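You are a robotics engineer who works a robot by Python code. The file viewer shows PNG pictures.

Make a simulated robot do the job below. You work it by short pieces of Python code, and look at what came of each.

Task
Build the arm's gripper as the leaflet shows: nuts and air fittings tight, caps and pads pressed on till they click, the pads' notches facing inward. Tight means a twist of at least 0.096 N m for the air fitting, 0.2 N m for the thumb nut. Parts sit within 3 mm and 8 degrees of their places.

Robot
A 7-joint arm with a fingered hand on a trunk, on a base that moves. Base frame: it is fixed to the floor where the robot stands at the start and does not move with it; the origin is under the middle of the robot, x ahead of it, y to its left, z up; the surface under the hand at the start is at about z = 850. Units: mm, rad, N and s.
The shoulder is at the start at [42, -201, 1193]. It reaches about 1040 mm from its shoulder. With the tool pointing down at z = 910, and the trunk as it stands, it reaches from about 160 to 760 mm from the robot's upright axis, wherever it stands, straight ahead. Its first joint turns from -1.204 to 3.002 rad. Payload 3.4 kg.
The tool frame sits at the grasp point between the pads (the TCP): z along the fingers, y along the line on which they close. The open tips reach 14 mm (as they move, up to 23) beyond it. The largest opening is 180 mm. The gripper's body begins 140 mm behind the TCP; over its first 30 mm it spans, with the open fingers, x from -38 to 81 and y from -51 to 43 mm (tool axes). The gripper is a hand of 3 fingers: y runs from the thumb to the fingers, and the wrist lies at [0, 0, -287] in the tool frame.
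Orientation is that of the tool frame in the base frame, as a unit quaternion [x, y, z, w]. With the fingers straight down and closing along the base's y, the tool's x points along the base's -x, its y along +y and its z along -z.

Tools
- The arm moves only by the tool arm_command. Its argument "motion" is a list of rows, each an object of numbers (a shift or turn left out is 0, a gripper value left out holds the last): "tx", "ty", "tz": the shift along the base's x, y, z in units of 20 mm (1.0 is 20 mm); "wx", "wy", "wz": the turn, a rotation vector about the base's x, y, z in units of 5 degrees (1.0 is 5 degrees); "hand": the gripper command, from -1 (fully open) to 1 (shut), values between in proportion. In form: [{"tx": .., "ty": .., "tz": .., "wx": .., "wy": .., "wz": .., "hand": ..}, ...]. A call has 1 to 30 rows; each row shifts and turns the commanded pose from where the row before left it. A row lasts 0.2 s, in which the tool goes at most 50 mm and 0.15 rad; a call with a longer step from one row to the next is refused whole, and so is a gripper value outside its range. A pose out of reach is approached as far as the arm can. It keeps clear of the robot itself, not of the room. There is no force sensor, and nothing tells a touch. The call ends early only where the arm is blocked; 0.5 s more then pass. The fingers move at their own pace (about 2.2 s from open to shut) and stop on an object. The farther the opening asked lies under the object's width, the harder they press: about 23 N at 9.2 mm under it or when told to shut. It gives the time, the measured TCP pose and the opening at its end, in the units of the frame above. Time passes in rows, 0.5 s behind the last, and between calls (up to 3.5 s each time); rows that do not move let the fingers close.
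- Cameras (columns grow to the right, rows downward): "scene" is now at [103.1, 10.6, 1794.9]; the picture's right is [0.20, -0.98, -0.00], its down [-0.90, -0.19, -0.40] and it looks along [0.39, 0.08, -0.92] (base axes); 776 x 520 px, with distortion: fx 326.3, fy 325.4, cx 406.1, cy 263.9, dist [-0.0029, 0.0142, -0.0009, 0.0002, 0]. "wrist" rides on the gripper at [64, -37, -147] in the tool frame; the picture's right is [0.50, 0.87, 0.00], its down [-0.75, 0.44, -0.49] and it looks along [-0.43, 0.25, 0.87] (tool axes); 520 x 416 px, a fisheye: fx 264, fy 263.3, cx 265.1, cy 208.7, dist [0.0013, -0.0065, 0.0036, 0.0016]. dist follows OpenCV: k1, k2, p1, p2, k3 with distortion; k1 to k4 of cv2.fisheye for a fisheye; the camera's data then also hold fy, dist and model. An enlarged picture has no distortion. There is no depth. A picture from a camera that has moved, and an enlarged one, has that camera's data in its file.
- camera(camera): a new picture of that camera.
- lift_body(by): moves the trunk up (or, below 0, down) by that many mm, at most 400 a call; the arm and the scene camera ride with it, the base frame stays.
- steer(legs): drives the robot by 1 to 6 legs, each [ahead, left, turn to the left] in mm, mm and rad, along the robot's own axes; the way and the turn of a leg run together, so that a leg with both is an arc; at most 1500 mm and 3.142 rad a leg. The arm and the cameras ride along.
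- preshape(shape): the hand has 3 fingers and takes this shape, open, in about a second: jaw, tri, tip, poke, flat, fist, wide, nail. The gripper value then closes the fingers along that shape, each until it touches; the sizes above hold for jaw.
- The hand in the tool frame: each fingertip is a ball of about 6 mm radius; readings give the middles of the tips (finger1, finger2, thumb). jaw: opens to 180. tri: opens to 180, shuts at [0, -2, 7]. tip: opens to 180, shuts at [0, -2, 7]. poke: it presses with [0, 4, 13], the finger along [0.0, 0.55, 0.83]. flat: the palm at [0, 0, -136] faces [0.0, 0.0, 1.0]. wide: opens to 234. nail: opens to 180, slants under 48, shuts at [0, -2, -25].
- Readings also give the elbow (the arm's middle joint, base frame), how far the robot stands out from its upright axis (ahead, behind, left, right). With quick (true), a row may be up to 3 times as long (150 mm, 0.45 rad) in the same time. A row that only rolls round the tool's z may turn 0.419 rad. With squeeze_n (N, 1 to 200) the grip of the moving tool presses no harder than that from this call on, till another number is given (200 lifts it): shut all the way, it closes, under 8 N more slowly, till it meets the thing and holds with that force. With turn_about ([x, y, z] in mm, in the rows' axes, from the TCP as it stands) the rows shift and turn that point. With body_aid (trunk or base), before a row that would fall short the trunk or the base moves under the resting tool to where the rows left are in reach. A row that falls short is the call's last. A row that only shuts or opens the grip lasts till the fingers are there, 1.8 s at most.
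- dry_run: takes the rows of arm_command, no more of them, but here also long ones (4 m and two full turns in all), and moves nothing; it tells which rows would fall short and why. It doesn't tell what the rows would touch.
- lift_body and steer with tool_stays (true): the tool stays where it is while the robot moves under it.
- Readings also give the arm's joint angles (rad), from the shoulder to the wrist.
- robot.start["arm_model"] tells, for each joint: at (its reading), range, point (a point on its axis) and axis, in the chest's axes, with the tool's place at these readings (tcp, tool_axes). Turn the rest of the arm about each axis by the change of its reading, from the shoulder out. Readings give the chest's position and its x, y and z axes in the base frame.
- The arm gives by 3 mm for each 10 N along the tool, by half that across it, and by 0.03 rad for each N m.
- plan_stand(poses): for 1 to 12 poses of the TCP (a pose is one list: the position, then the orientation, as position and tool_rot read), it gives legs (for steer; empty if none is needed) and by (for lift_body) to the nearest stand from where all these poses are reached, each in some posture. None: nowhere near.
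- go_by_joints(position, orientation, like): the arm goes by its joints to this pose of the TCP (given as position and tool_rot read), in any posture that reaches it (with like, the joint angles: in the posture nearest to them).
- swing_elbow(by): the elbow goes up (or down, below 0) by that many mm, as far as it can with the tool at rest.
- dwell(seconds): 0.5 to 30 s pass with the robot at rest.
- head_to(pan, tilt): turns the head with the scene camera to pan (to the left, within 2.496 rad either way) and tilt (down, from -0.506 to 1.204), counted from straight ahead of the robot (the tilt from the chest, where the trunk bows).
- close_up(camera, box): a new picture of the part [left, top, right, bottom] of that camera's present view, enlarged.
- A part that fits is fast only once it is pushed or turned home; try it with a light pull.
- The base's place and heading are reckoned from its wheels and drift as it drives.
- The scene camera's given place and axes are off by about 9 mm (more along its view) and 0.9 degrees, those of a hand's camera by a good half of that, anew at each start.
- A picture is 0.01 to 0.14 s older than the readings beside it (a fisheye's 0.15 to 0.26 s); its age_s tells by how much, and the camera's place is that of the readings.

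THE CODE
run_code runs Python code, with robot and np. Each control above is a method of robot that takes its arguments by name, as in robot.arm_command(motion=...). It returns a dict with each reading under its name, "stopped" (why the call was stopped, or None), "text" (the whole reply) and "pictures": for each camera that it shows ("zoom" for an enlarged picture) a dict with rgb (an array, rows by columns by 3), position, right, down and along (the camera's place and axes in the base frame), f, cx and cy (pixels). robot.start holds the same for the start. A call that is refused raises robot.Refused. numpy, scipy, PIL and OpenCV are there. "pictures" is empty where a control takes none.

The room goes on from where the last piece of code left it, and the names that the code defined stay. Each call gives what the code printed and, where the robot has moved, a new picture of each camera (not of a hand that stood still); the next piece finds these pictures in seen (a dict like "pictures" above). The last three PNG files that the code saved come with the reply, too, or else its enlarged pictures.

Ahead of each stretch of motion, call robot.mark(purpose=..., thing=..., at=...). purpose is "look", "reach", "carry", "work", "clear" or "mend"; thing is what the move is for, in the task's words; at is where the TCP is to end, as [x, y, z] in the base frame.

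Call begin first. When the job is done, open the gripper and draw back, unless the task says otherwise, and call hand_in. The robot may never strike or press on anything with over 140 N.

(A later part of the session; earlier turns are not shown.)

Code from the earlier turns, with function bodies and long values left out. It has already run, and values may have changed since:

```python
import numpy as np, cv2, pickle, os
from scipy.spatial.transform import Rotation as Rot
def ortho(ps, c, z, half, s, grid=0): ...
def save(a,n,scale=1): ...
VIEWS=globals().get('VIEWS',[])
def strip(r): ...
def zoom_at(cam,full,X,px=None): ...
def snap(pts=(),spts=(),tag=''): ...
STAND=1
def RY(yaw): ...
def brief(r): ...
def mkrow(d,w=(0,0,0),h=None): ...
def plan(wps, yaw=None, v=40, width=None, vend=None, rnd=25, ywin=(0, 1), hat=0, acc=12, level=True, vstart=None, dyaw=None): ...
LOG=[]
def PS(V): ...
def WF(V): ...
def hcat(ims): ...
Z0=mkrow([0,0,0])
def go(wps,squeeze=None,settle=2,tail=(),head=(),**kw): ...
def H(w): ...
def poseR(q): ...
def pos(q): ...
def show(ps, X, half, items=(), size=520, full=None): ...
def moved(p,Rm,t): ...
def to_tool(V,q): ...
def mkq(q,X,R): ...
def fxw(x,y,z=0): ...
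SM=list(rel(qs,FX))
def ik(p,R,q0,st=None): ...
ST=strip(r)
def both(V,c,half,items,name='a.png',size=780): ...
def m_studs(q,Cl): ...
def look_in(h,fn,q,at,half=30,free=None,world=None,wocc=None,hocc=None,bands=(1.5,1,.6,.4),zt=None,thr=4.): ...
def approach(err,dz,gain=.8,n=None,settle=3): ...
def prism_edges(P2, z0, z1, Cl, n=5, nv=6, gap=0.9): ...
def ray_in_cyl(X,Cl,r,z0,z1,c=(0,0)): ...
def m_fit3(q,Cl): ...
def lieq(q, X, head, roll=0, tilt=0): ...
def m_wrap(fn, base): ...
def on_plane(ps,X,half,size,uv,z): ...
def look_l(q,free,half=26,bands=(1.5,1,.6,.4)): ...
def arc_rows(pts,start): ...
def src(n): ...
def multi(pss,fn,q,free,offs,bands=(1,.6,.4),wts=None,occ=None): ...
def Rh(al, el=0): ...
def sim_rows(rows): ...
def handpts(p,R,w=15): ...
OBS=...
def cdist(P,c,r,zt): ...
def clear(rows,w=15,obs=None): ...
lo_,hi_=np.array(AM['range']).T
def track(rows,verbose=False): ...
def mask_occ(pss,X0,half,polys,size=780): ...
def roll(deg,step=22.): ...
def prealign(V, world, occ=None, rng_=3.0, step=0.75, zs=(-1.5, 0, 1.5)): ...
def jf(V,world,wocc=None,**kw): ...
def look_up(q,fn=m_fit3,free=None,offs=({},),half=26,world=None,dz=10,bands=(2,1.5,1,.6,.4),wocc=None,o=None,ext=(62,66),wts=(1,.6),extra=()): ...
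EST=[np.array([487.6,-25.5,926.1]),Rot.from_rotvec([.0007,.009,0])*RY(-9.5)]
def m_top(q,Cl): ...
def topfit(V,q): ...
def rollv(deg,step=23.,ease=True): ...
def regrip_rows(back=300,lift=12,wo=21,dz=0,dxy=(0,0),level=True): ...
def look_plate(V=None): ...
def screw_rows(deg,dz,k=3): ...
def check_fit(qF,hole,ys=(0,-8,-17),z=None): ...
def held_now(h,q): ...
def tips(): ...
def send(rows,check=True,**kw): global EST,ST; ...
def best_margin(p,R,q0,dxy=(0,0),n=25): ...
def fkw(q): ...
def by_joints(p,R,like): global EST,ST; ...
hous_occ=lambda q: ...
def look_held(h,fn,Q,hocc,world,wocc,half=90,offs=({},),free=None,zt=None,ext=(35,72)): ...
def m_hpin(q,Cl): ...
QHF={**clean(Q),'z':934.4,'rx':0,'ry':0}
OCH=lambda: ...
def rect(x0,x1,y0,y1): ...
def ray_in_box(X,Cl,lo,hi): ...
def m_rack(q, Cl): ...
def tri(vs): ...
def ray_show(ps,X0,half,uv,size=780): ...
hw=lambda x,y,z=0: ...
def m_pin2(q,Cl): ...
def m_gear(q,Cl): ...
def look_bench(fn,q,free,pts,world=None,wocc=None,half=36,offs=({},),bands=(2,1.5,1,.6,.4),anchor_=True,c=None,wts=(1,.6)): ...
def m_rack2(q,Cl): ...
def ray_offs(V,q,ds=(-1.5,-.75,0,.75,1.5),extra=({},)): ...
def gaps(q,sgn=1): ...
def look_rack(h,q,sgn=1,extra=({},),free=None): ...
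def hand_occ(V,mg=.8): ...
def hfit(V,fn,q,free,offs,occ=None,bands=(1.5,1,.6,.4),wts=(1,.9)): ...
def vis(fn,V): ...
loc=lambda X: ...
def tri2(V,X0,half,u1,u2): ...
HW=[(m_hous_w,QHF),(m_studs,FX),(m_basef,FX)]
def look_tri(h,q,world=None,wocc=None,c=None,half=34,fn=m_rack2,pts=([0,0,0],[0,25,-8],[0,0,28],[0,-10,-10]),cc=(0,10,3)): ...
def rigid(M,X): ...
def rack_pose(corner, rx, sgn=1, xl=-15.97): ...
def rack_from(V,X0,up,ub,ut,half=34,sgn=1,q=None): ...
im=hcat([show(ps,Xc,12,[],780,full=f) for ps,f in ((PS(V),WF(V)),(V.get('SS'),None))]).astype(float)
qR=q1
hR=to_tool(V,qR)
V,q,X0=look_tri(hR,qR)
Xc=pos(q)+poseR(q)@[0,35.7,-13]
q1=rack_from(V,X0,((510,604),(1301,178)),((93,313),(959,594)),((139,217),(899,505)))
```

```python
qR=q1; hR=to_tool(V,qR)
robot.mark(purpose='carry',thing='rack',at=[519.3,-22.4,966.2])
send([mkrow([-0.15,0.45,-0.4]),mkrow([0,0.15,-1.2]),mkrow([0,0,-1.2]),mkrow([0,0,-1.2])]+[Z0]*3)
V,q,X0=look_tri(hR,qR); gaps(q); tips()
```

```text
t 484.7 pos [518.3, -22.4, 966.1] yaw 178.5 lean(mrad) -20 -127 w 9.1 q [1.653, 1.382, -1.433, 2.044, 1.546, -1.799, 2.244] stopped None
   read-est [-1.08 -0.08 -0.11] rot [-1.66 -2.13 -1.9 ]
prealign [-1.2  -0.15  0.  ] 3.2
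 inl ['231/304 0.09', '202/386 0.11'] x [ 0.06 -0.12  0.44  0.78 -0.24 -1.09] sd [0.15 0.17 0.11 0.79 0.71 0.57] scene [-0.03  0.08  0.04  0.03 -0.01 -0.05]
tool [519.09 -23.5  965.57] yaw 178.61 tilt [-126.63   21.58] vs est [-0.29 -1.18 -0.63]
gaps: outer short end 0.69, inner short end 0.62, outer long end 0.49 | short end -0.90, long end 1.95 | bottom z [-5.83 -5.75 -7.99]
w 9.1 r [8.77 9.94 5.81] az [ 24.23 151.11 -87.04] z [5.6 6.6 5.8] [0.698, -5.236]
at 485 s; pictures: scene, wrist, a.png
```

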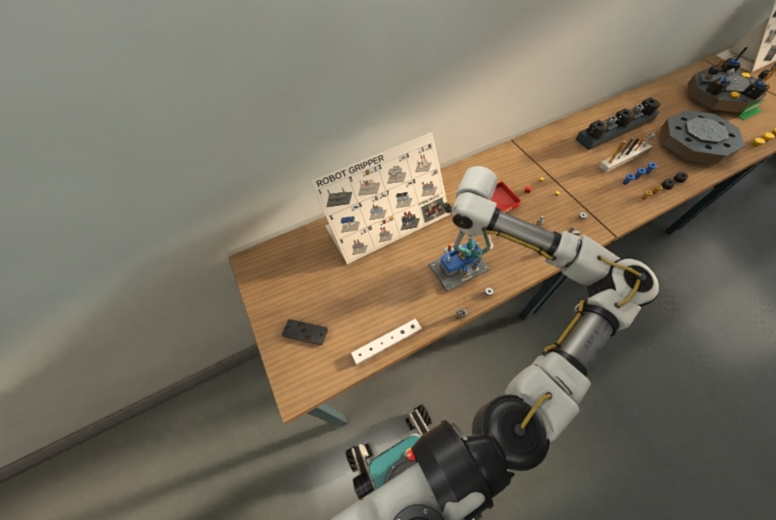

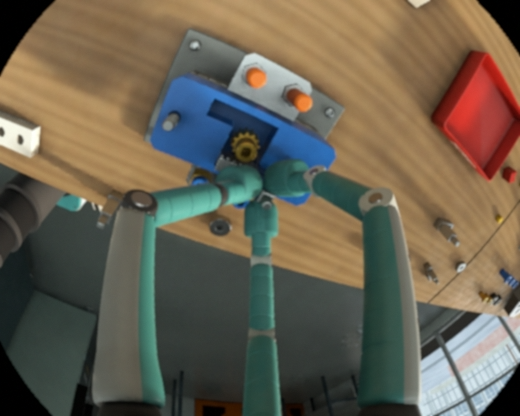

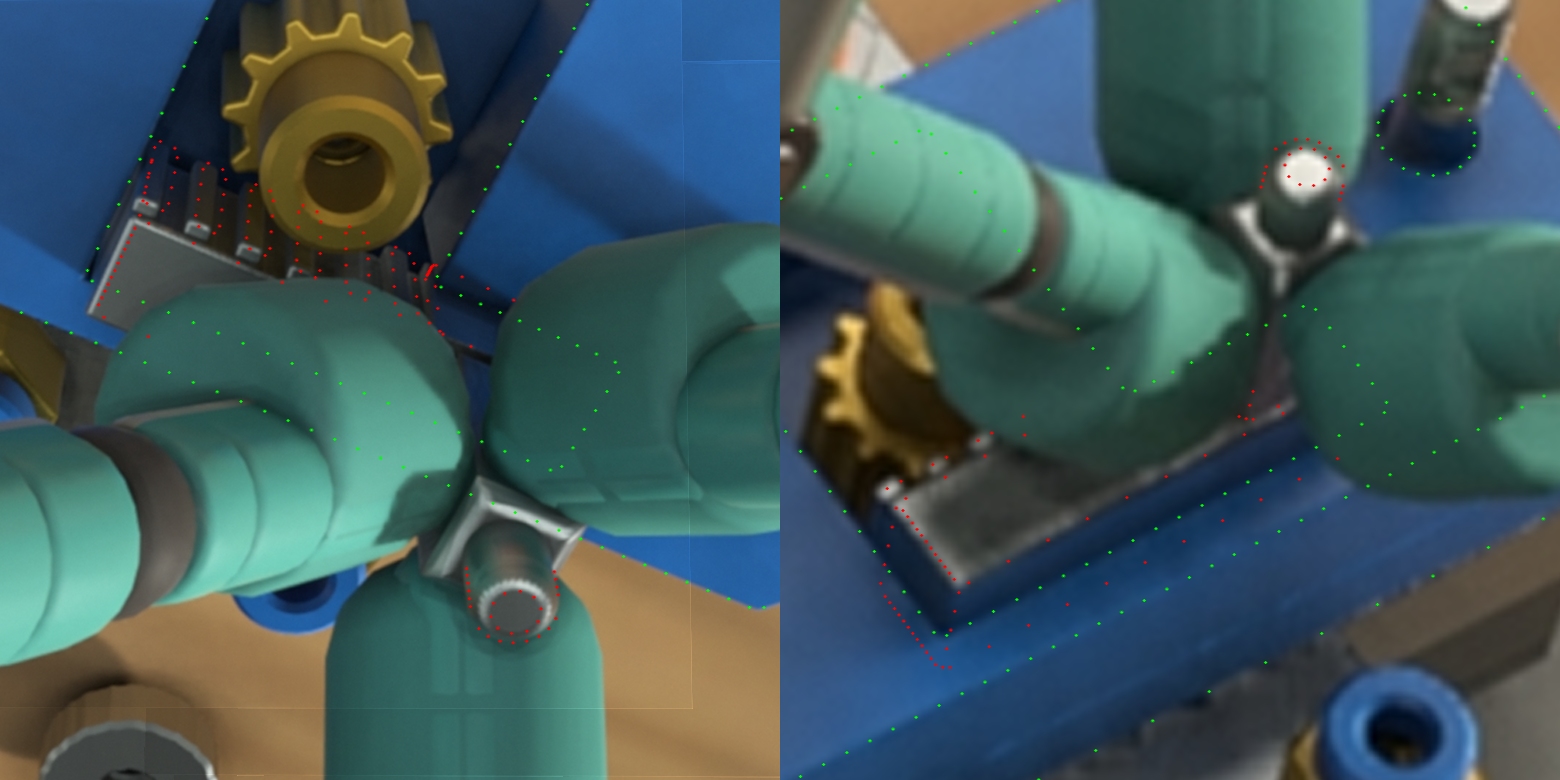

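```python
robot.mark(purpose='carry',thing='rack',at=[519.1,-23.0,956.0])
g=np.array([0.1,0.9,-9.5]); w=np.array([.15,.25,.25,.22,.13]); wl=[.4,.3,.3,0,0]
send([mkrow([g[0]*a,g[1]*a,g[2]*b]) for a,b in zip(wl,w)]+[Z0]*3)
V,q,X0=look_tri(hR,qR); gaps(q); tips()
```

```text
t 486.4 pos [518.5, -21.4, 955.8] yaw 178.6 lean(mrad) -21 -127 w 8.6 q [1.635, 1.382, -1.44, 2.049, 1.532, -1.78, 2.251] stopped None
   read-est [-0.69  1.2  -0.27] rot [-1.18  0.    0.26]
prealign [ 0.9  -0.85 -0.7 ] 2.9
 inl ['233/299 0.09', '208/395 0.11'] x [ 0.29 -0.09  0.43  0.54 -0.46 -1.45] sd [0.14 0.17 0.11 0.8  0.73 0.57] scene [-0.13  0.12  0.12 -0.07 -0.01  0.06]
tool [519.19 -22.24 956.36] yaw 178.59 tilt [-127.25   21.06] vs est [0.   0.36 0.29]
gaps: outer short end 0.82, inner short end 0.49, outer long end 0.62 | short end 0.34, long end 0.71 | bottom z [-15.03 -14.95 -17.22]
w 8.6 r [9.45 9.94 5.81] az [ 29.82 151.11 -87.04] z [5.6 6.6 5.8] [0.698, -5.236]
at 486 s; pictures: scene, wrist, a.png
```

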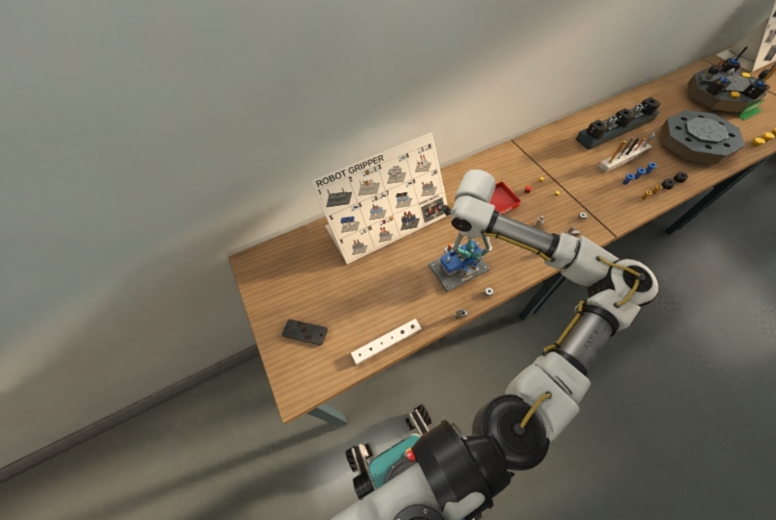

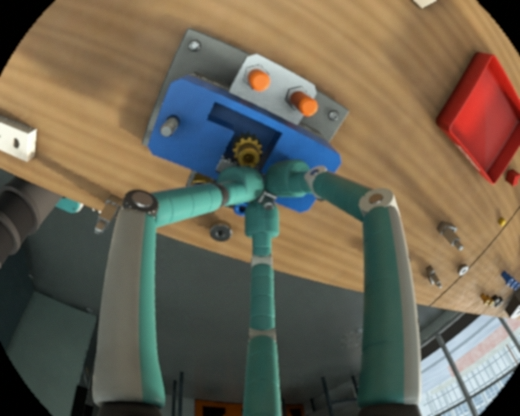

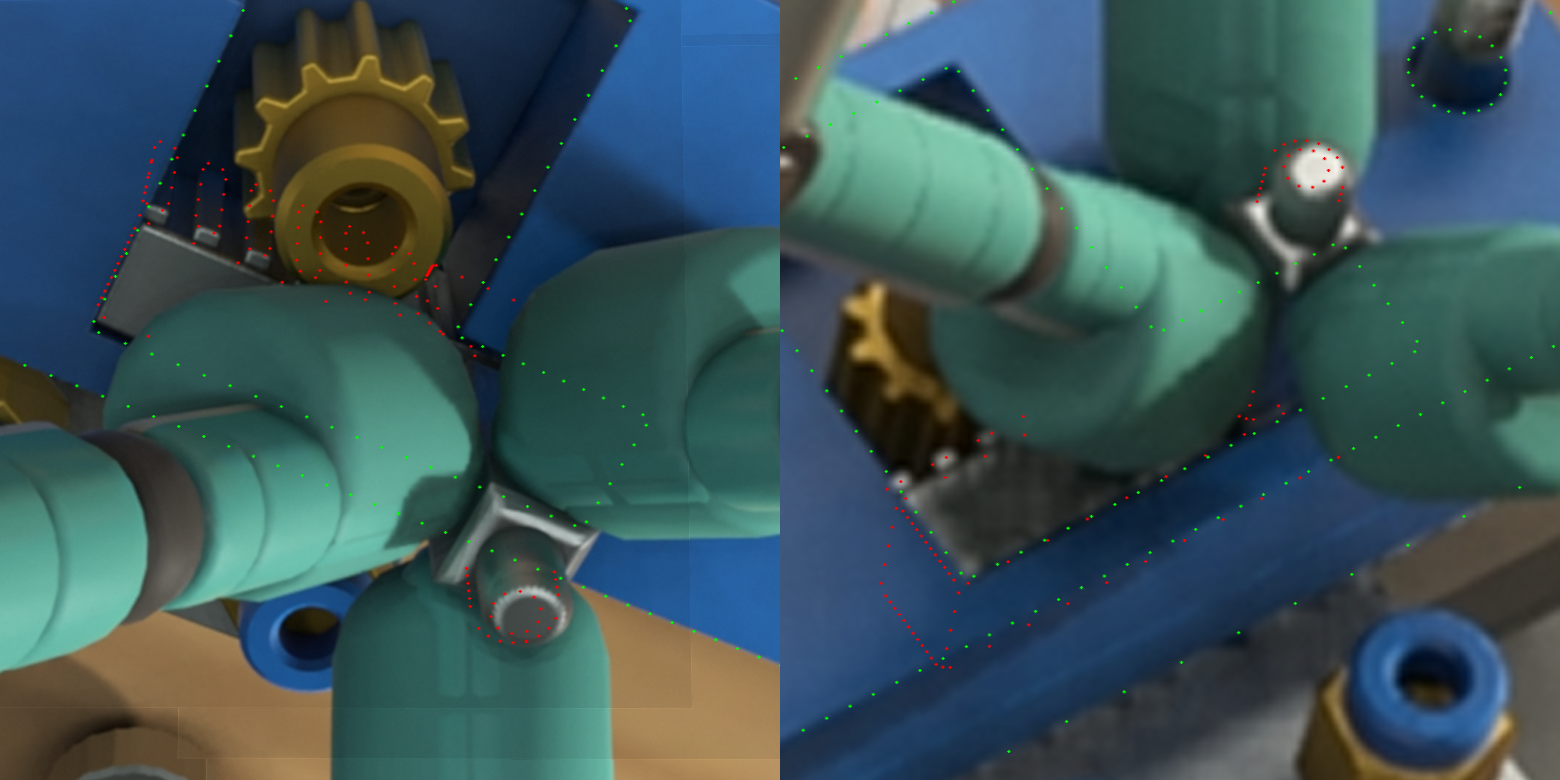

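```python
s=robot.camera(camera='scene')['pictures']['scene']
parts=dict(rackB=(460,-440,865),fingB=(545,-358,870),nutB=(500,-528,856),padA=(450,-285,860),padB=(700,-435,860),caps=(675,-512,856))
ims=[]
for k,X in parts.items():
    z=moved(zoom_at('scene',s,X),*SM); ims.append(show([z],X,50,[],400))
save(np.vstack([hcat(ims[:3]),hcat(ims[3:])]),'a.png')
print(len(VIEWS),[(v['id'],v['tag'],v['stand']) for v in VIEWS if v['tag']][:40])
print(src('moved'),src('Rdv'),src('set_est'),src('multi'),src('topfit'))
```

```text
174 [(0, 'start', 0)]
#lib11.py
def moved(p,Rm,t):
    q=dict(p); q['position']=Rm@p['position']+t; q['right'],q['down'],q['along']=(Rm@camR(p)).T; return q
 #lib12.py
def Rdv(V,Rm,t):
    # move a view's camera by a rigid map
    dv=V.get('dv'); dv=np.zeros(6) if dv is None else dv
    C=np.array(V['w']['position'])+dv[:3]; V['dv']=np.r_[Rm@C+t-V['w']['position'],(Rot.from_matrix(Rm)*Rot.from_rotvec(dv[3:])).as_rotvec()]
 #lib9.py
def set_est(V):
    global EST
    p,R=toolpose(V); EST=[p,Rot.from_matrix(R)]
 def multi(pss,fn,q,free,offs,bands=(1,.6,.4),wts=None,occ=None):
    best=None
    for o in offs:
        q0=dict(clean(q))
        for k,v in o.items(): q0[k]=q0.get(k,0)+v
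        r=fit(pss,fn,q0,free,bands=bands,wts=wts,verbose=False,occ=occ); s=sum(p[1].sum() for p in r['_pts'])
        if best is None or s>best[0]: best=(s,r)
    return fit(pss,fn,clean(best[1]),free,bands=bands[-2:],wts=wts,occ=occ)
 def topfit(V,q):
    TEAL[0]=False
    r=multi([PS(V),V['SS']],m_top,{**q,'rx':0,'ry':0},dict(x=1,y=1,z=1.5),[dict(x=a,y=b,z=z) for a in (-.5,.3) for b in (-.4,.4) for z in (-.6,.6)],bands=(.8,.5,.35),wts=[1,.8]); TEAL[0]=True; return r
at 486 s; pictures: a.png
```

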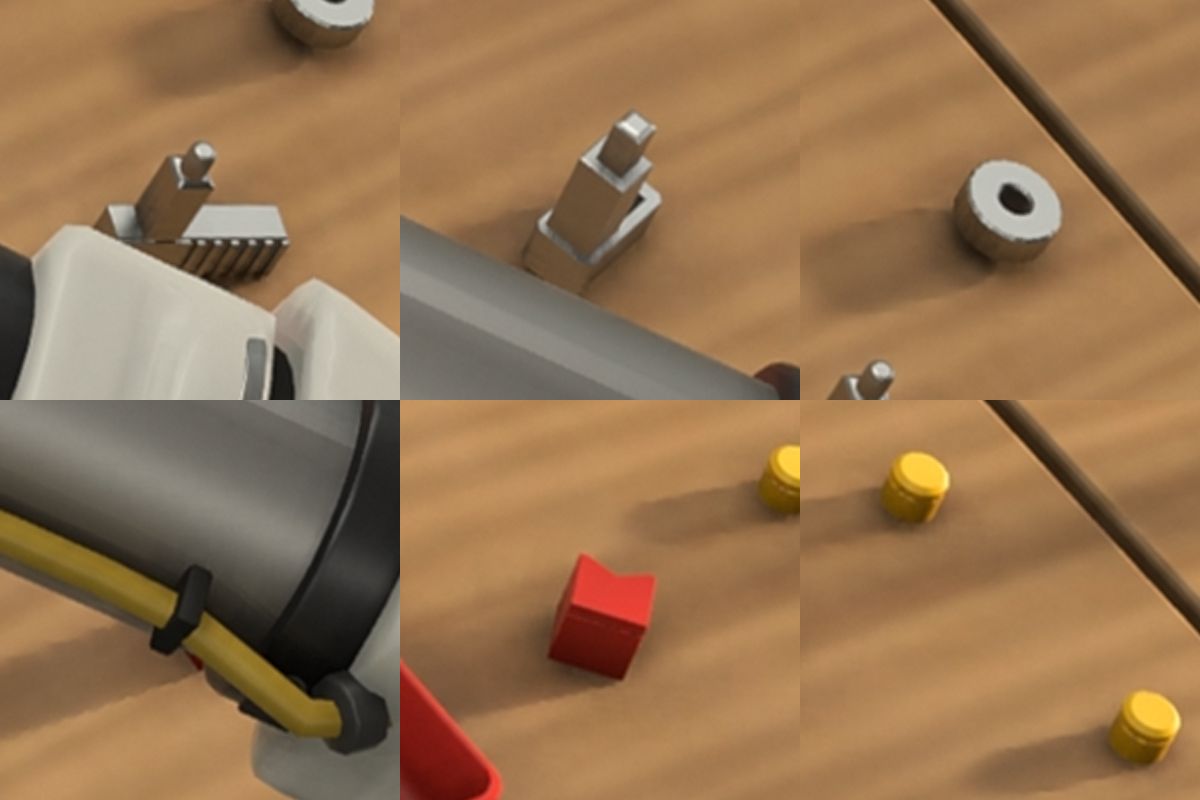

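```python
zB=moved(zoom_at('scene',s,(460,-440,865)),*SM)
im=ortho([zB],(465,-440),866,50,7,grid=20); save(im,'a.png')
def ray_z(ps,X0,half,uv,z,size=400):
    C,d=ray_show(ps,X0,half,uv,size); return C+d*(z-C[2])/d[2]
Pp=ray_z([zB],(460,-440,865),50,(203,152),897.6); A=ray_z([zB],(460,-440,865),50,(108,207),866); B=ray_z([zB],(460,-440,865),50,(277,206),866)
print(Pp,A,B,np.degrees(np.arctan2(*(B-A)[[1,0]])),np.linalg.norm(B-A))
```

```text
[ 459.25 -421.76  897.6 ] [ 469.37 -414.45  866.  ] [ 448.59 -457.49  866.  ] -115.77260387013617 47.797257361250956
at 486 s; pictures: a.png
```

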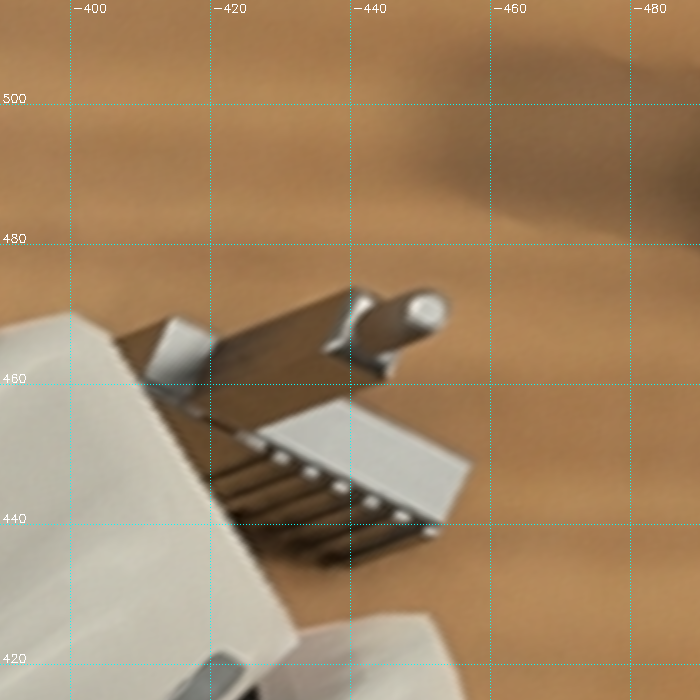

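```python
def st_at(bx,by):
    st=dict(ST); b=ST['robot x, y, heading']; st['chest position']=[ST['chest position'][0]+bx-b[0],ST['chest position'][1]+by-b[1],ST['chest position'][2]]; return st
def reach_path(bx,by,poses,q0=None):
    st=st_at(bx,by); q=np.array(ST['joint angles'] if q0 is None else q0); pa,ya=poses[0]
    for p,y in poses:
        mg=9
        for t in np.linspace(0,1,9)[1:]:
            q,e,el=ik(np.array(pa)+(np.array(p)-pa)*t,RY(ya+(y-ya)*t),q,st); mg=min(mg,(q-lo_).min(),(hi_-q).min())
        pa,ya=np.array(p,float),y; print('  ',p,y,'err %.1f mg %.2f'%(e,mg),np.round(q,2),'elbow',np.round(el[3]))
poses=[((519,-230,1010),-120),((459,-422,930),-26),((459,-422,885),-26),((550,16,1000),0),((550,16,956),0),((560,260,1020),30),((569,528,900),49),((569,528,865),49),((560,260,1020),70),((534,-6,1000),90),((534,-6,945),90)]
for b in ((36,241),(76,241),(60,270)):
    print(b); reach_path(*b,poses)
print(lo_,hi_)
```

```text
(36, 241)
   (519, -230, 1010) -120 err 0.0 mg 0.18 [ 1.7   1.39 -1.35  1.97  1.69 -1.83  1.12] elbow [ 180. -341. 1204.]
   (459, -422, 930) -26 err 0.0 mg 0.20 [ 1.59  1.61 -1.45  1.69  1.58 -1.64 -1.03] elbow [  98. -354. 1194.]
   (459, -422, 885) -26 err 0.0 mg 0.38 [ 1.53  1.61 -1.51  1.69  1.56 -1.52 -1.03] elbow [  97. -354. 1191.]
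   (550, 16, 1000) 0 err 0.0 mg 0.25 [ 1.72  0.97 -1.39  2.12  1.74 -1.76 -0.4 ] elbow [ 324. -266. 1216.]
   (550, 16, 956) 0 err 0.0 mg 0.26 [ 1.65  0.98 -1.44  2.14  1.65 -1.69 -0.4 ] elbow [ 322. -270. 1198.]
   (560, 260, 1020) 30 err 0.0 mg 0.26 [ 1.75  0.39 -1.39  1.88  1.74 -1.75 -0.57] elbow [ 446.  -84. 1238.]
   (569, 528, 900) 49 err 0.0 mg 0.08 [ 1.62 -0.32 -1.56  1.14  1.54 -1.58 -0.96] elbow [ 435.  185. 1184.]
   (569, 528, 865) 49 err 0.0 mg 0.08 [ 1.57 -0.32 -1.6   1.14  1.51 -1.54 -0.96] elbow [ 433.  186. 1166.]
   (560, 260, 1020) 70 err 0.0 mg 0.19 [ 1.75  0.39 -1.39  1.89  1.74 -1.75 -1.27] elbow [ 446.  -84. 1238.]
   (534, -6, 1000) 90 err 0.0 mg 0.22 [ 1.68  1.03 -1.33  2.17  1.74 -1.78 -1.99] elbow [ 304. -283. 1207.]
   (534, -6, 945) 90 err 0.0 mg 0.23 [ 1.59  1.05 -1.39  2.2   1.63 -1.7  -2.  ] elbow [ 299. -286. 1185.]
(76, 241)
   (519, -230, 1010) -120 err 0.0 mg 0.18 [ 1.71  1.49 -1.35  2.09  1.72 -1.83  1.14] elbow [ 183. -349. 1202.]
   (459, -422, 930) -26 err 0.0 mg 0.20 [ 1.61  1.72 -1.48  1.8   1.58 -1.63 -1.03] elbow [  98. -354. 1194.]
   (459, -422, 885) -26 err 0.0 mg 0.39 [ 1.56  1.72 -1.55  1.8   1.56 -1.51 -1.03] elbow [  97. -354. 1193.]
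   (550, 16, 1000) 0 err 0.0 mg 0.23 [ 1.75  1.03 -1.4   2.25  1.78 -1.74 -0.33] elbow [ 344. -282. 1220.]
   (550, 16, 956) 0 err 0.0 mg 0.24 [ 1.67  1.05 -1.45  2.27  1.68 -1.68 -0.34] elbow [ 341. -285. 1202.]
   (560, 260, 1020) 30 err 0.0 mg 0.25 [ 1.77  0.42 -1.4   2.01  1.78 -1.73 -0.47] elbow [ 481.  -95. 1245.]
   (569, 528, 900) 49 err 0.0 mg 0.12 [ 1.63 -0.28 -1.58  1.32  1.56 -1.57 -0.83] elbow [ 481.  170. 1188.]
   (569, 528, 865) 49 err 0.0 mg 0.12 [ 1.58 -0.28 -1.62  1.31  1.52 -1.53 -0.83] elbow [ 480.  171. 1169.]
   (560, 260, 1020) 70 err 0.0 mg 0.22 [ 1.77  0.42 -1.39  2.01  1.78 -1.73 -1.17] elbow [ 482.  -94. 1244.]
   (534, -6, 1000) 90 err 0.0 mg 0.22 [ 1.69  1.1  -1.32  2.29  1.78 -1.78 -1.92] elbow [ 322. -297. 1208.]
   (534, -6, 945) 90 err 0.0 mg 0.19 [ 1.59  1.12 -1.39  2.32  1.65 -1.69 -1.93] elbow [ 317. -300. 1187.]
(60, 270)
   (519, -230, 1010) -120 err 0.0 mg 0.18 [ 1.71  1.47 -1.35  1.98  1.69 -1.83  1.06] elbow [ 174. -319. 1202.]
   (459, -422, 930) -26 err 0.0 mg 0.20 [ 1.6   1.66 -1.47  1.66  1.58 -1.64 -1.11] elbow [ 104. -325. 1194.]
   (459, -422, 885) -26 err 0.0 mg 0.39 [ 1.55  1.66 -1.54  1.66  1.57 -1.52 -1.11] elbow [ 104. -325. 1192.]
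   (550, 16, 1000) 0 err 0.0 mg 0.25 [ 1.73  1.07 -1.4   2.19  1.75 -1.76 -0.43] elbow [ 317. -261. 1216.]
   (550, 16, 956) 0 err 0.0 mg 0.26 [ 1.66  1.08 -1.44  2.21  1.66 -1.69 -0.43] elbow [ 314. -263. 1199.]
   (560, 260, 1020) 30 err 0.0 mg 0.27 [ 1.76  0.48 -1.39  2.01  1.77 -1.74 -0.54] elbow [ 457.  -88. 1241.]
   (569, 528, 900) 49 err 0.0 mg 0.20 [ 1.62 -0.21 -1.57  1.37  1.55 -1.58 -0.85] elbow [ 474.  172. 1185.]
   (569, 528, 865) 49 err 0.0 mg 0.19 [ 1.57 -0.21 -1.61  1.36  1.51 -1.54 -0.85] elbow [ 473.  173. 1166.]
   (560, 260, 1020) 70 err 0.0 mg 0.26 [ 1.76  0.48 -1.39  2.01  1.77 -1.74 -1.23] elbow [ 458.  -87. 1240.]
   (534, -6, 1000) 90 err 0.0 mg 0.22 [ 1.68  1.14 -1.33  2.23  1.76 -1.78 -2.02] elbow [ 295. -275. 1207.]
   (534, -6, 945) 90 err 0.0 mg 0.24 [ 1.59  1.16 -1.39  2.26  1.64 -1.69 -2.03] elbow [ 289. -278. 1187.]
[-1.15 -0.4  -2.57  0.03 -2.86 -2.01 -3.  ] [2.97 2.57 2.57 2.51 2.86 2.01 3.  ]
at 486 s; pictures: none, as the robot has not moved
```

```python
for b in ((5,320),(-10,320),(10,345)):
    print(b); reach_path(*b,poses)
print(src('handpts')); print(OBS.keys())
import inspect
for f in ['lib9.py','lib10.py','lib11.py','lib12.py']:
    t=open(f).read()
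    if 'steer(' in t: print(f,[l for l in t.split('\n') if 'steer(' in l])
```

```text
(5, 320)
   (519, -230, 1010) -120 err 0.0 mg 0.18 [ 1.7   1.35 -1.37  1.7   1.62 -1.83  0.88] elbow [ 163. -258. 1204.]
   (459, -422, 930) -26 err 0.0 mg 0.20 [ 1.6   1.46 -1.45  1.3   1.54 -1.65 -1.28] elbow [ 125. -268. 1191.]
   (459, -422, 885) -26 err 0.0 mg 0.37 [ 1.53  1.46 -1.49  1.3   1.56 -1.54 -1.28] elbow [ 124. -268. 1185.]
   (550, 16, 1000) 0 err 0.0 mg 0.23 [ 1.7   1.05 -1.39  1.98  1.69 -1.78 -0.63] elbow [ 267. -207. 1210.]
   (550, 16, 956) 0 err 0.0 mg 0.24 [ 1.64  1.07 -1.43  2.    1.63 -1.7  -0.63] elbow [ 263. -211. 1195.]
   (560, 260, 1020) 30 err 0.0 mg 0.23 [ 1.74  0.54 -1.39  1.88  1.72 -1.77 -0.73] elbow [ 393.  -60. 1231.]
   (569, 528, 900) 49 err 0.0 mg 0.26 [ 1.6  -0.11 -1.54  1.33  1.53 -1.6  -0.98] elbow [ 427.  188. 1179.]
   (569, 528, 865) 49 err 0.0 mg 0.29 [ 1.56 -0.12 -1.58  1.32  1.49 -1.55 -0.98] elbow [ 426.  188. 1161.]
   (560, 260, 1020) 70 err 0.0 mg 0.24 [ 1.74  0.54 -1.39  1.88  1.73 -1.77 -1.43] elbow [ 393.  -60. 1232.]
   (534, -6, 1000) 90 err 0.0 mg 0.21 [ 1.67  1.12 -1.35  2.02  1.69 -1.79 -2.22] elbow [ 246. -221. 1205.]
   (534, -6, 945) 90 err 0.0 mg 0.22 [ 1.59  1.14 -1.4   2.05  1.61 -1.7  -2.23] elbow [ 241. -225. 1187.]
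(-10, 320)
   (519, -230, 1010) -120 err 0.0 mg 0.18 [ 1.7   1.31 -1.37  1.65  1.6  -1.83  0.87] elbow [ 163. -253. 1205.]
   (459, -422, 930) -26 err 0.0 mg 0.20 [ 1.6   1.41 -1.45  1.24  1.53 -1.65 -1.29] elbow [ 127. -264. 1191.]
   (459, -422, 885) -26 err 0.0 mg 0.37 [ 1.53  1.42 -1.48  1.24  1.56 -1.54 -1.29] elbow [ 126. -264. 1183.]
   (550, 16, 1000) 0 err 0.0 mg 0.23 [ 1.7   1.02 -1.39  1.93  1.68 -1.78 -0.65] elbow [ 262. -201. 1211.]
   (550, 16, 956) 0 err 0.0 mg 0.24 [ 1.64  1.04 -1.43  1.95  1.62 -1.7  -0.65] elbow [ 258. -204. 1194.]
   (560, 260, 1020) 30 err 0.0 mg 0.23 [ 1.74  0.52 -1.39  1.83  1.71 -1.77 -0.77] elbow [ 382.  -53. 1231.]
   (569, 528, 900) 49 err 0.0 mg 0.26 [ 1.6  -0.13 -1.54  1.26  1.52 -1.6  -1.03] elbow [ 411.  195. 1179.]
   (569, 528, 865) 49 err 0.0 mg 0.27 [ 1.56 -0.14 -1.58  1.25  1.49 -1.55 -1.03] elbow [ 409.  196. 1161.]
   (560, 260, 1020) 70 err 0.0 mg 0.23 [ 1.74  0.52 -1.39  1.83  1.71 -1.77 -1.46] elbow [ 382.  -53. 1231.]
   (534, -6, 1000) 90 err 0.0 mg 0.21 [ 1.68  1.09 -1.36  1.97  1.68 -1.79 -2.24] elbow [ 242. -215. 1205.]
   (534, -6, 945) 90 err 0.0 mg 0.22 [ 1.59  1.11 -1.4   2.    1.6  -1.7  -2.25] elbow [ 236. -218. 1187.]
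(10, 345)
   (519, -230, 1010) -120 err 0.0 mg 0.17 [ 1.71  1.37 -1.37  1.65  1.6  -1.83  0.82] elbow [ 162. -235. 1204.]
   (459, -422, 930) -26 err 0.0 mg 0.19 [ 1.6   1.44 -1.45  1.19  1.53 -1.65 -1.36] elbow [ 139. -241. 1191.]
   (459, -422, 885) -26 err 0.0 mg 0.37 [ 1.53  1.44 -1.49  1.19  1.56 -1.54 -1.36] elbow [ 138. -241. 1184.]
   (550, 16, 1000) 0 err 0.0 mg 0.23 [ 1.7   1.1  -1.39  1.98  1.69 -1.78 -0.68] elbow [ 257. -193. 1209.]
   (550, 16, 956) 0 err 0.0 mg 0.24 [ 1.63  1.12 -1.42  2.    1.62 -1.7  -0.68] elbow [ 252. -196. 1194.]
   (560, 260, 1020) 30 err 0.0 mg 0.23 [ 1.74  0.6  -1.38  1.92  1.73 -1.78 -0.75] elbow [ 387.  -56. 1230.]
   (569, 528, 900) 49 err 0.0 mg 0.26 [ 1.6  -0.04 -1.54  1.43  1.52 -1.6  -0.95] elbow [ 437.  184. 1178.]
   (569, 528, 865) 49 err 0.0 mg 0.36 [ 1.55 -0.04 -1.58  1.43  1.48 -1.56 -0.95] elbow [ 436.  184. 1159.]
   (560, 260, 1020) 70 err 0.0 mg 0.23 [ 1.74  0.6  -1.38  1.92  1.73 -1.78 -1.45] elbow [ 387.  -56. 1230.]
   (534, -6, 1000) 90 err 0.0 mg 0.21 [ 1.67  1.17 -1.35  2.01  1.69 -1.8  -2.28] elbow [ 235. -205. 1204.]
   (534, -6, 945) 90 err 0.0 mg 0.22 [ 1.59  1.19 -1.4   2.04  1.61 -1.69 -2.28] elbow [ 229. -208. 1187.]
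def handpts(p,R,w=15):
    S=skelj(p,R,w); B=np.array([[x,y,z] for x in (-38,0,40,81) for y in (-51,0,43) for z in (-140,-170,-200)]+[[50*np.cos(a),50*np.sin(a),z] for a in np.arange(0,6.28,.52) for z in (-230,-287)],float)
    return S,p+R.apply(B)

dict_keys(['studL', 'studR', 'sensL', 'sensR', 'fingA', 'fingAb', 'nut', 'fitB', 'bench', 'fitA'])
at 486 s; pictures: none, as the robot has not moved
```

```python
QRA=mkq(qR,hw(-15.97,-21.82,-1),poseR(QHF))
robot.mark(purpose='clear',thing='rack',at=[519.,-22.,990.])
send([H(32)])
rows=plan([(519,-21,1003),(503,-200,985),(495,-283,940)],dyaw=-26-(178.6-360),v=40,rnd=18,ywin=(.05,1),width=40,hat=.2)
print(len(rows),track(rows),clear(rows,32,{k:OBS[k] for k in ('studL','studR','sensL','sensR')}))
print([np.round(p,0) for p,R in sim_rows(rows)][:10])
```

```text
t 487.9 pos [517.7, -20.4, 956.3] yaw 178.6 lean(mrad) -21 -127 w 33.1 q [1.635, 1.382, -1.44, 2.051, 1.534, -1.78, 2.251] stopped None
   read-est [-1.49  1.84 -0.06] rot [-0.56  0.55  0.46]
23 (np.float64(0.15), np.float64(0.19), array([ 1.62,  1.45, -1.45,  1.3 ,  1.54, -1.67, -1.27])) {'studL': 20, 'studR': 14, 'sensL': 47, 'sensR': 29}
[array([519., -22., 962.]), array([519., -22., 975.]), array([519., -21., 987.]), array([ 518.,  -28., 1000.]), array([ 517.,  -43., 1001.]), array([516., -59., 999.]), array([514., -74., 998.]), array([513., -89., 996.]), array([ 512., -104.,  995.]), array([ 510., -120.,  993.])]
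at 488 s; pictures: scene, wrist
```

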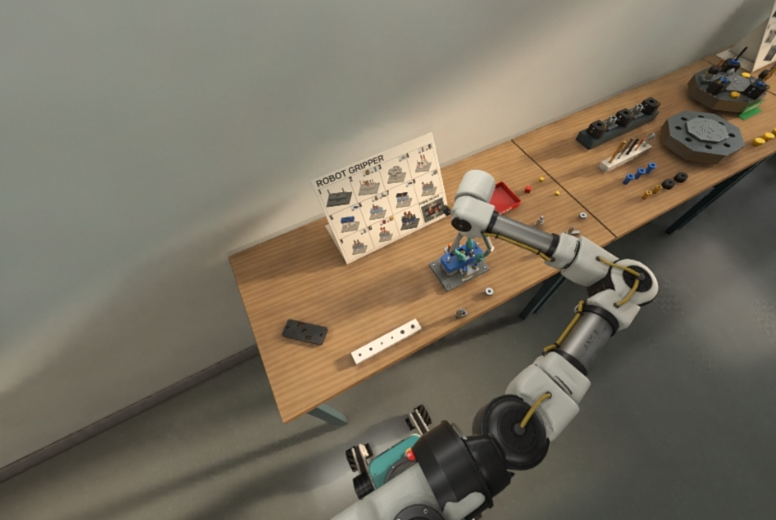

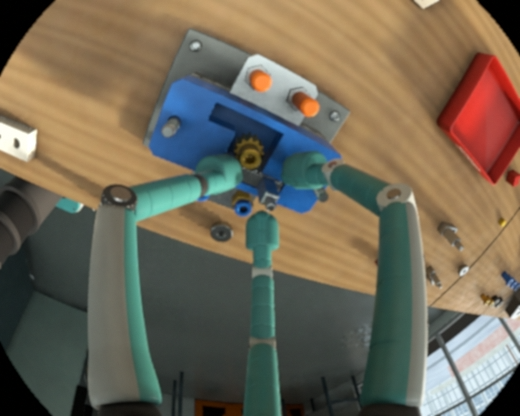

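```python
V,q,X0=look_tri(to_tool(V,QRA),QRA)
both(V,X0,34,[(vis(m_rack2,V),QRA),HW[0]])
VRA=V
```

```text
prealign [-0.15 -0.15  0.7 ] 2.92
 inl ['234/321 0.10', '221/404 0.11'] x [ 0.02  0.19 -0.36 -1.33 -0.11 -0.31] sd [0.15 0.17 0.1  0.71 0.78 0.59] scene [-0.    0.06  0.13 -0.08  0.01  0.  ]
tool [519.07 -21.26 955.54] yaw 178.79 tilt [-129.88   22.54] vs est [-0.11  0.98 -0.82]
at 488 s; pictures: a.png
```

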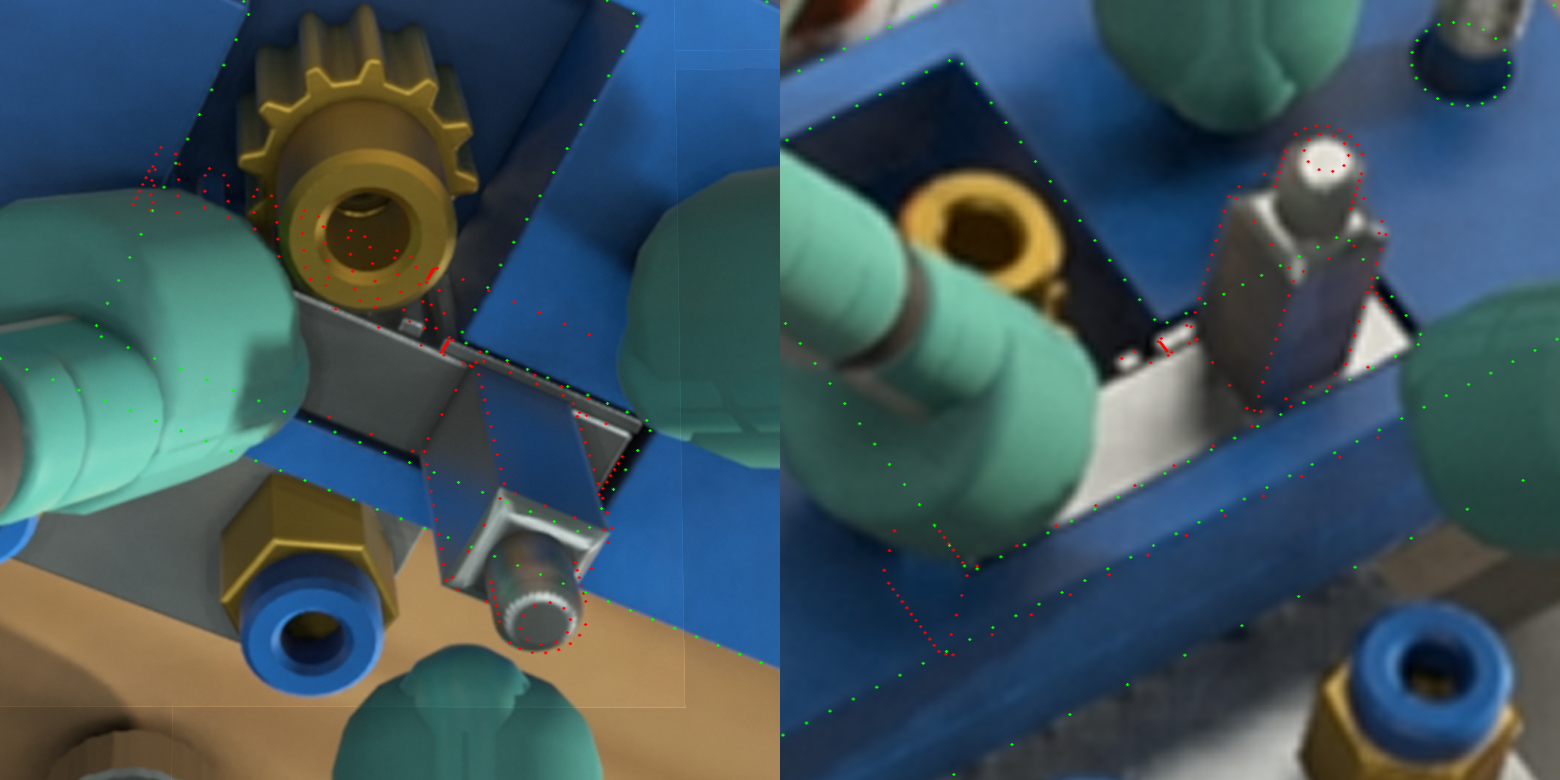

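```python
def do_steer(legs,**kw):
    global ST,EST,SM,STAND
    b0=np.array(ST['robot x, y, heading']); off=EST[0]-np.array(ST['position']); dR=EST[1]*Rot.from_quat(ST['tool_rot']).inv()
    r=robot.steer(legs=legs,**kw); ST=strip(r); LOG.append(ST); brief(r); b1=np.array(ST['robot x, y, heading']); print('base',b0,'->',b1)
    d=np.r_[(b1-b0)[:2],0]; SM=[SM[0],SM[1]+d-SM[0]@d]; EST=[np.array(ST['position'])+off,dR*Rot.from_quat(ST['tool_rot'])]; STAND+=1; return r
robot.mark(purpose='reach',thing='second rack',at=[459.,-422.,940.])
rows=plan([(519,-21,1003),(503,-200,985),(495,-283,940)],dyaw=-26-(178.8-360),v=40,rnd=18,ywin=(.05,1),width=40,hat=.2)
send(rows)
r=do_steer([[-36,-139,0]])
```

```text
t 493.0 pos [494.5, -281.6, 940.5] yaw -25.8 lean(mrad) -3 -5 w 41.2 q [1.496, 1.457, -1.312, 1.323, 1.515, -1.679, -1.258] stopped None
   read-est [-0.5  1.4  0.5] rot [-5.4   3.3   4.28]
t 495.0 pos [455.3, -425.1, 939.8] yaw -25.9 lean(mrad) -5 -3 w 41.2 q [1.494, 1.456, -1.312, 1.318, 1.517, -1.681, -1.26] stopped None
base [ 36. 454.   0.] -> [ -0.9 312.4  -0. ]
at 495 s; pictures: scene, wrist
```

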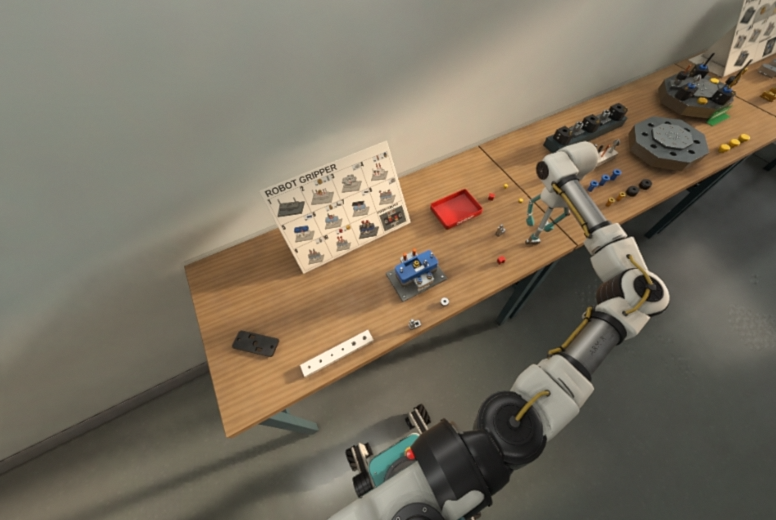

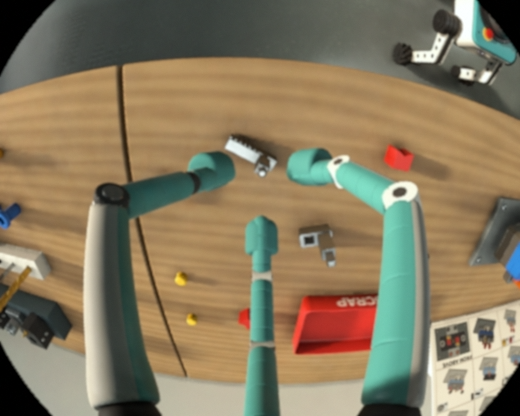

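```python
def scene_anchor(world=None,wocc=None,rng=6):
    global SM
    world=world or HW; o=pos(QHF)
    V=snap(spts=[o+[0,a,0] for a in (-40,40)]+[fxw(-45,30,-20),fxw(-45,-50,-20)]); ps=[moved(p,*SM) for p in V['sz']]
    q=multi([ps],world[0][0],world[0][1],dict(x=3,y=3),[dict(x=a,y=b) for a in np.arange(-rng,rng+1,3) for b in np.arange(-rng,rng+1,3)],bands=(2,1.2,.8,.5))
    d=pos(q)-pos(world[0][1]); print('fixture seen off by',d); SM=[SM[0],SM[1]-d]; ps=[moved(p,*SM) for p in V['sz']]
    return ps,d
ps,d=scene_anchor()
save(show(ps,pos(QHF),85,HW+[(m_rack2,QRA)],900),'b.png')
qB=mkq(qR,np.array([459,-422,866.]),Rot.from_euler('z',154,degrees=True).as_matrix())
V,qB=look_bench(m_rack2,qB,dict(x=4,y=4,z=1,yaw=4),[pos(qB),pos(qB)+poseR(qB)@[0,25,-8],pos(qB)+[0,0,28],(545,-358,860),(545,-358,900),(450,-285,860),(635,-512,860),(715,-512,860),(700,-435,860),(500,-528,860)],anchor_=False,offs=[dict(x=a,y=b) for a in (-4,0,4) for b in (-4,0,4)],wts=(1,.01))
VB=V
```

```text
x=533.24(0.02) y=-7.07(0.03) | inl ['220/456 0.09']
fixture seen off by [-1.19 -1.08  0.  ]
tool [ 455.8 -426.5  939.3] yaw -25.91 tilt [-2.02  2.5 ] vs est [0. 0. 0.]
x=458.31(0.11) y=-425.98(0.03) z=864.60(0.32) yaw=154.11(0.14) | inl ['195/370 0.09', '38/370 0.13']
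in tool [-2.14  1.78 74.69]
at 495 s; pictures: b.png, a.png
```

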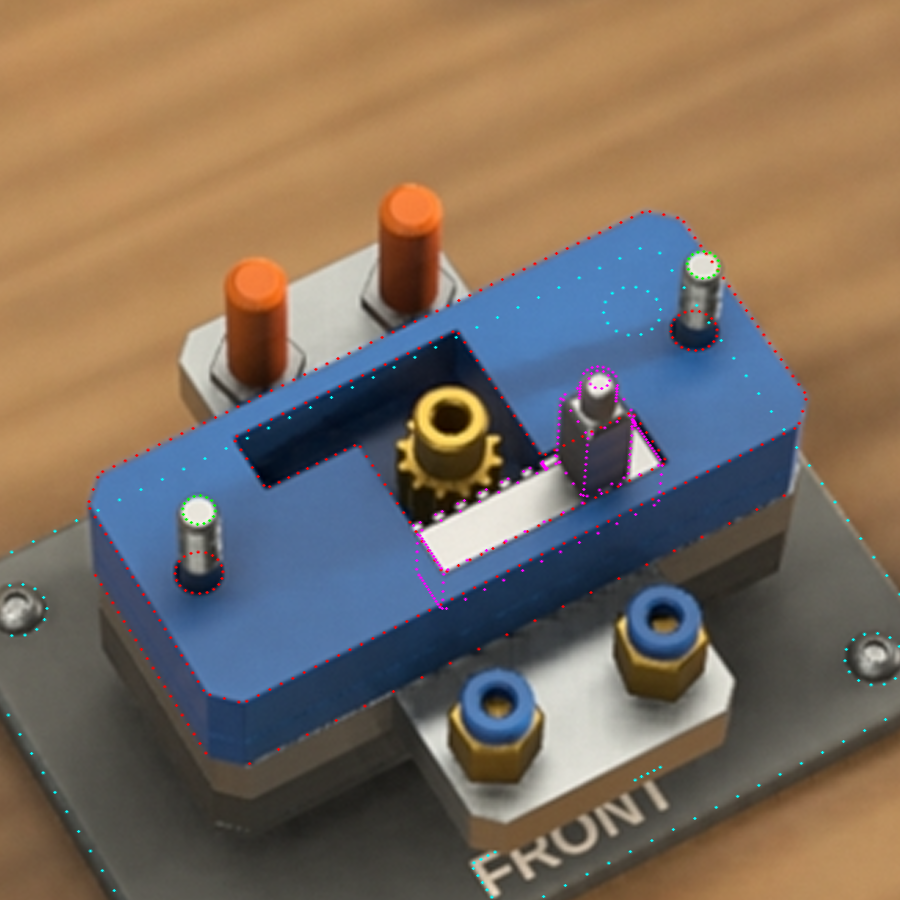

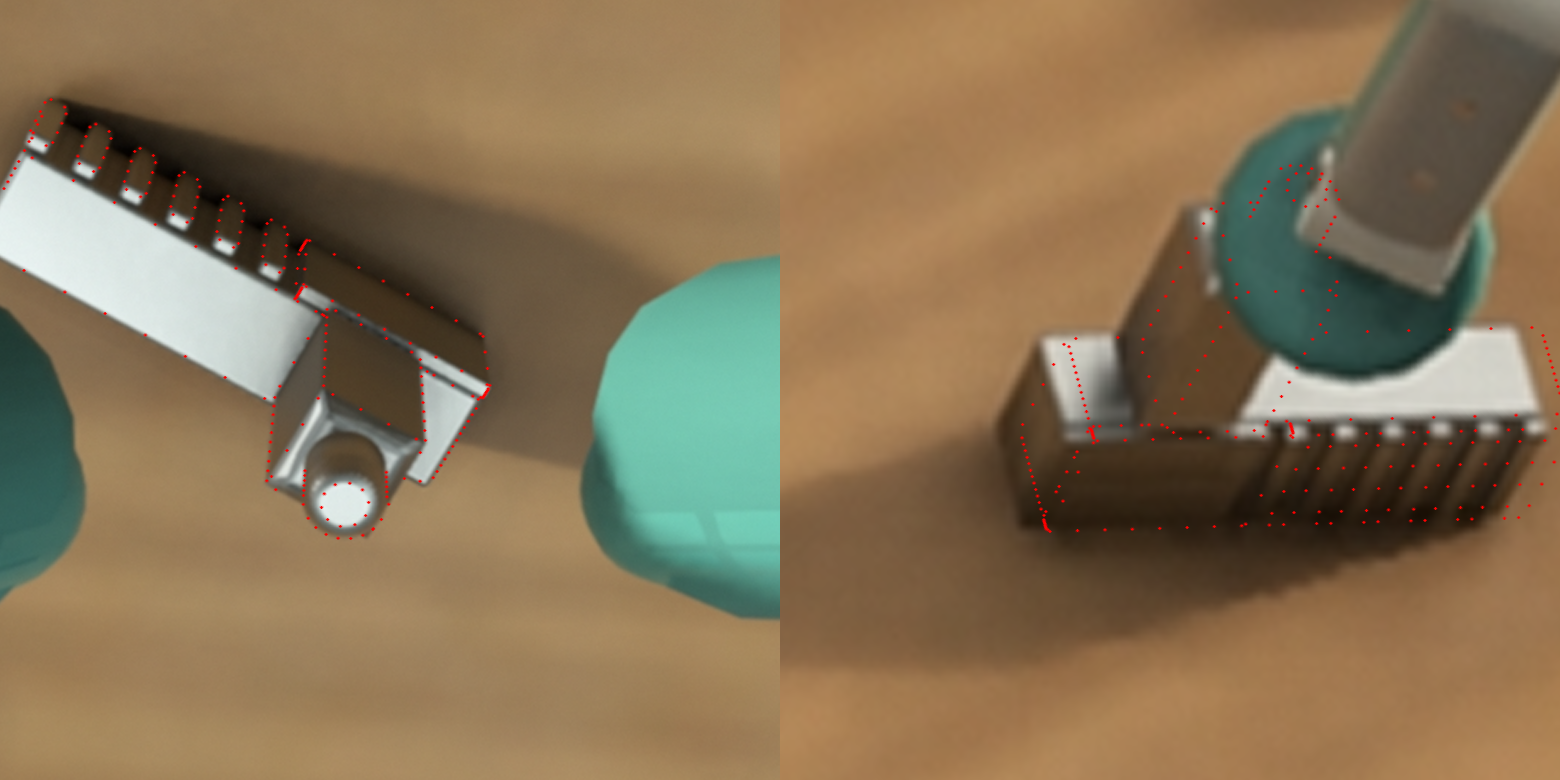

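```python
g=pos(qB)+[0,0,19.5]
robot.mark(purpose='reach',thing='second rack',at=[float(v) for v in g])
go([g+[0,0,25],g],yaw=qB['yaw']-180,v=25,width=24,settle=3,vend=4)
V,qB=look_bench(m_rack2,qB,dict(x=2,y=2,z=1.5,yaw=2),[pos(qB),pos(qB)+poseR(qB)@[0,25,-8],pos(qB)+[0,0,28]],anchor_=False,offs=[dict(x=a,y=b) for a in (-1.5,0,1.5) for b in (-1.5,0,1.5)],wts=(1,.01))
```

```text
t 497.5 pos [457.5, -423.6, 884.9] yaw -25.9 lean(mrad) -3 -5 w 23.2 q [1.396, 1.452, -1.344, 1.312, 1.538, -1.55, -1.262] stopped None
   read-est [-0.81  2.38  0.8 ] rot [-5.4   3.29  0.3 ]
tool [ 458.31 -425.98  884.1 ] yaw -25.90 tilt [-2.5   3.01] vs est [0. 0. 0.]
x=458.52(0.13) y=-424.33(0.03) z=864.94(0.36) yaw=153.91(0.16) | inl ['151/370 0.08', '16/370 0.11']
in tool [ 0.51  1.64 19.16]
at 498 s; pictures: scene, wrist, a.png
```

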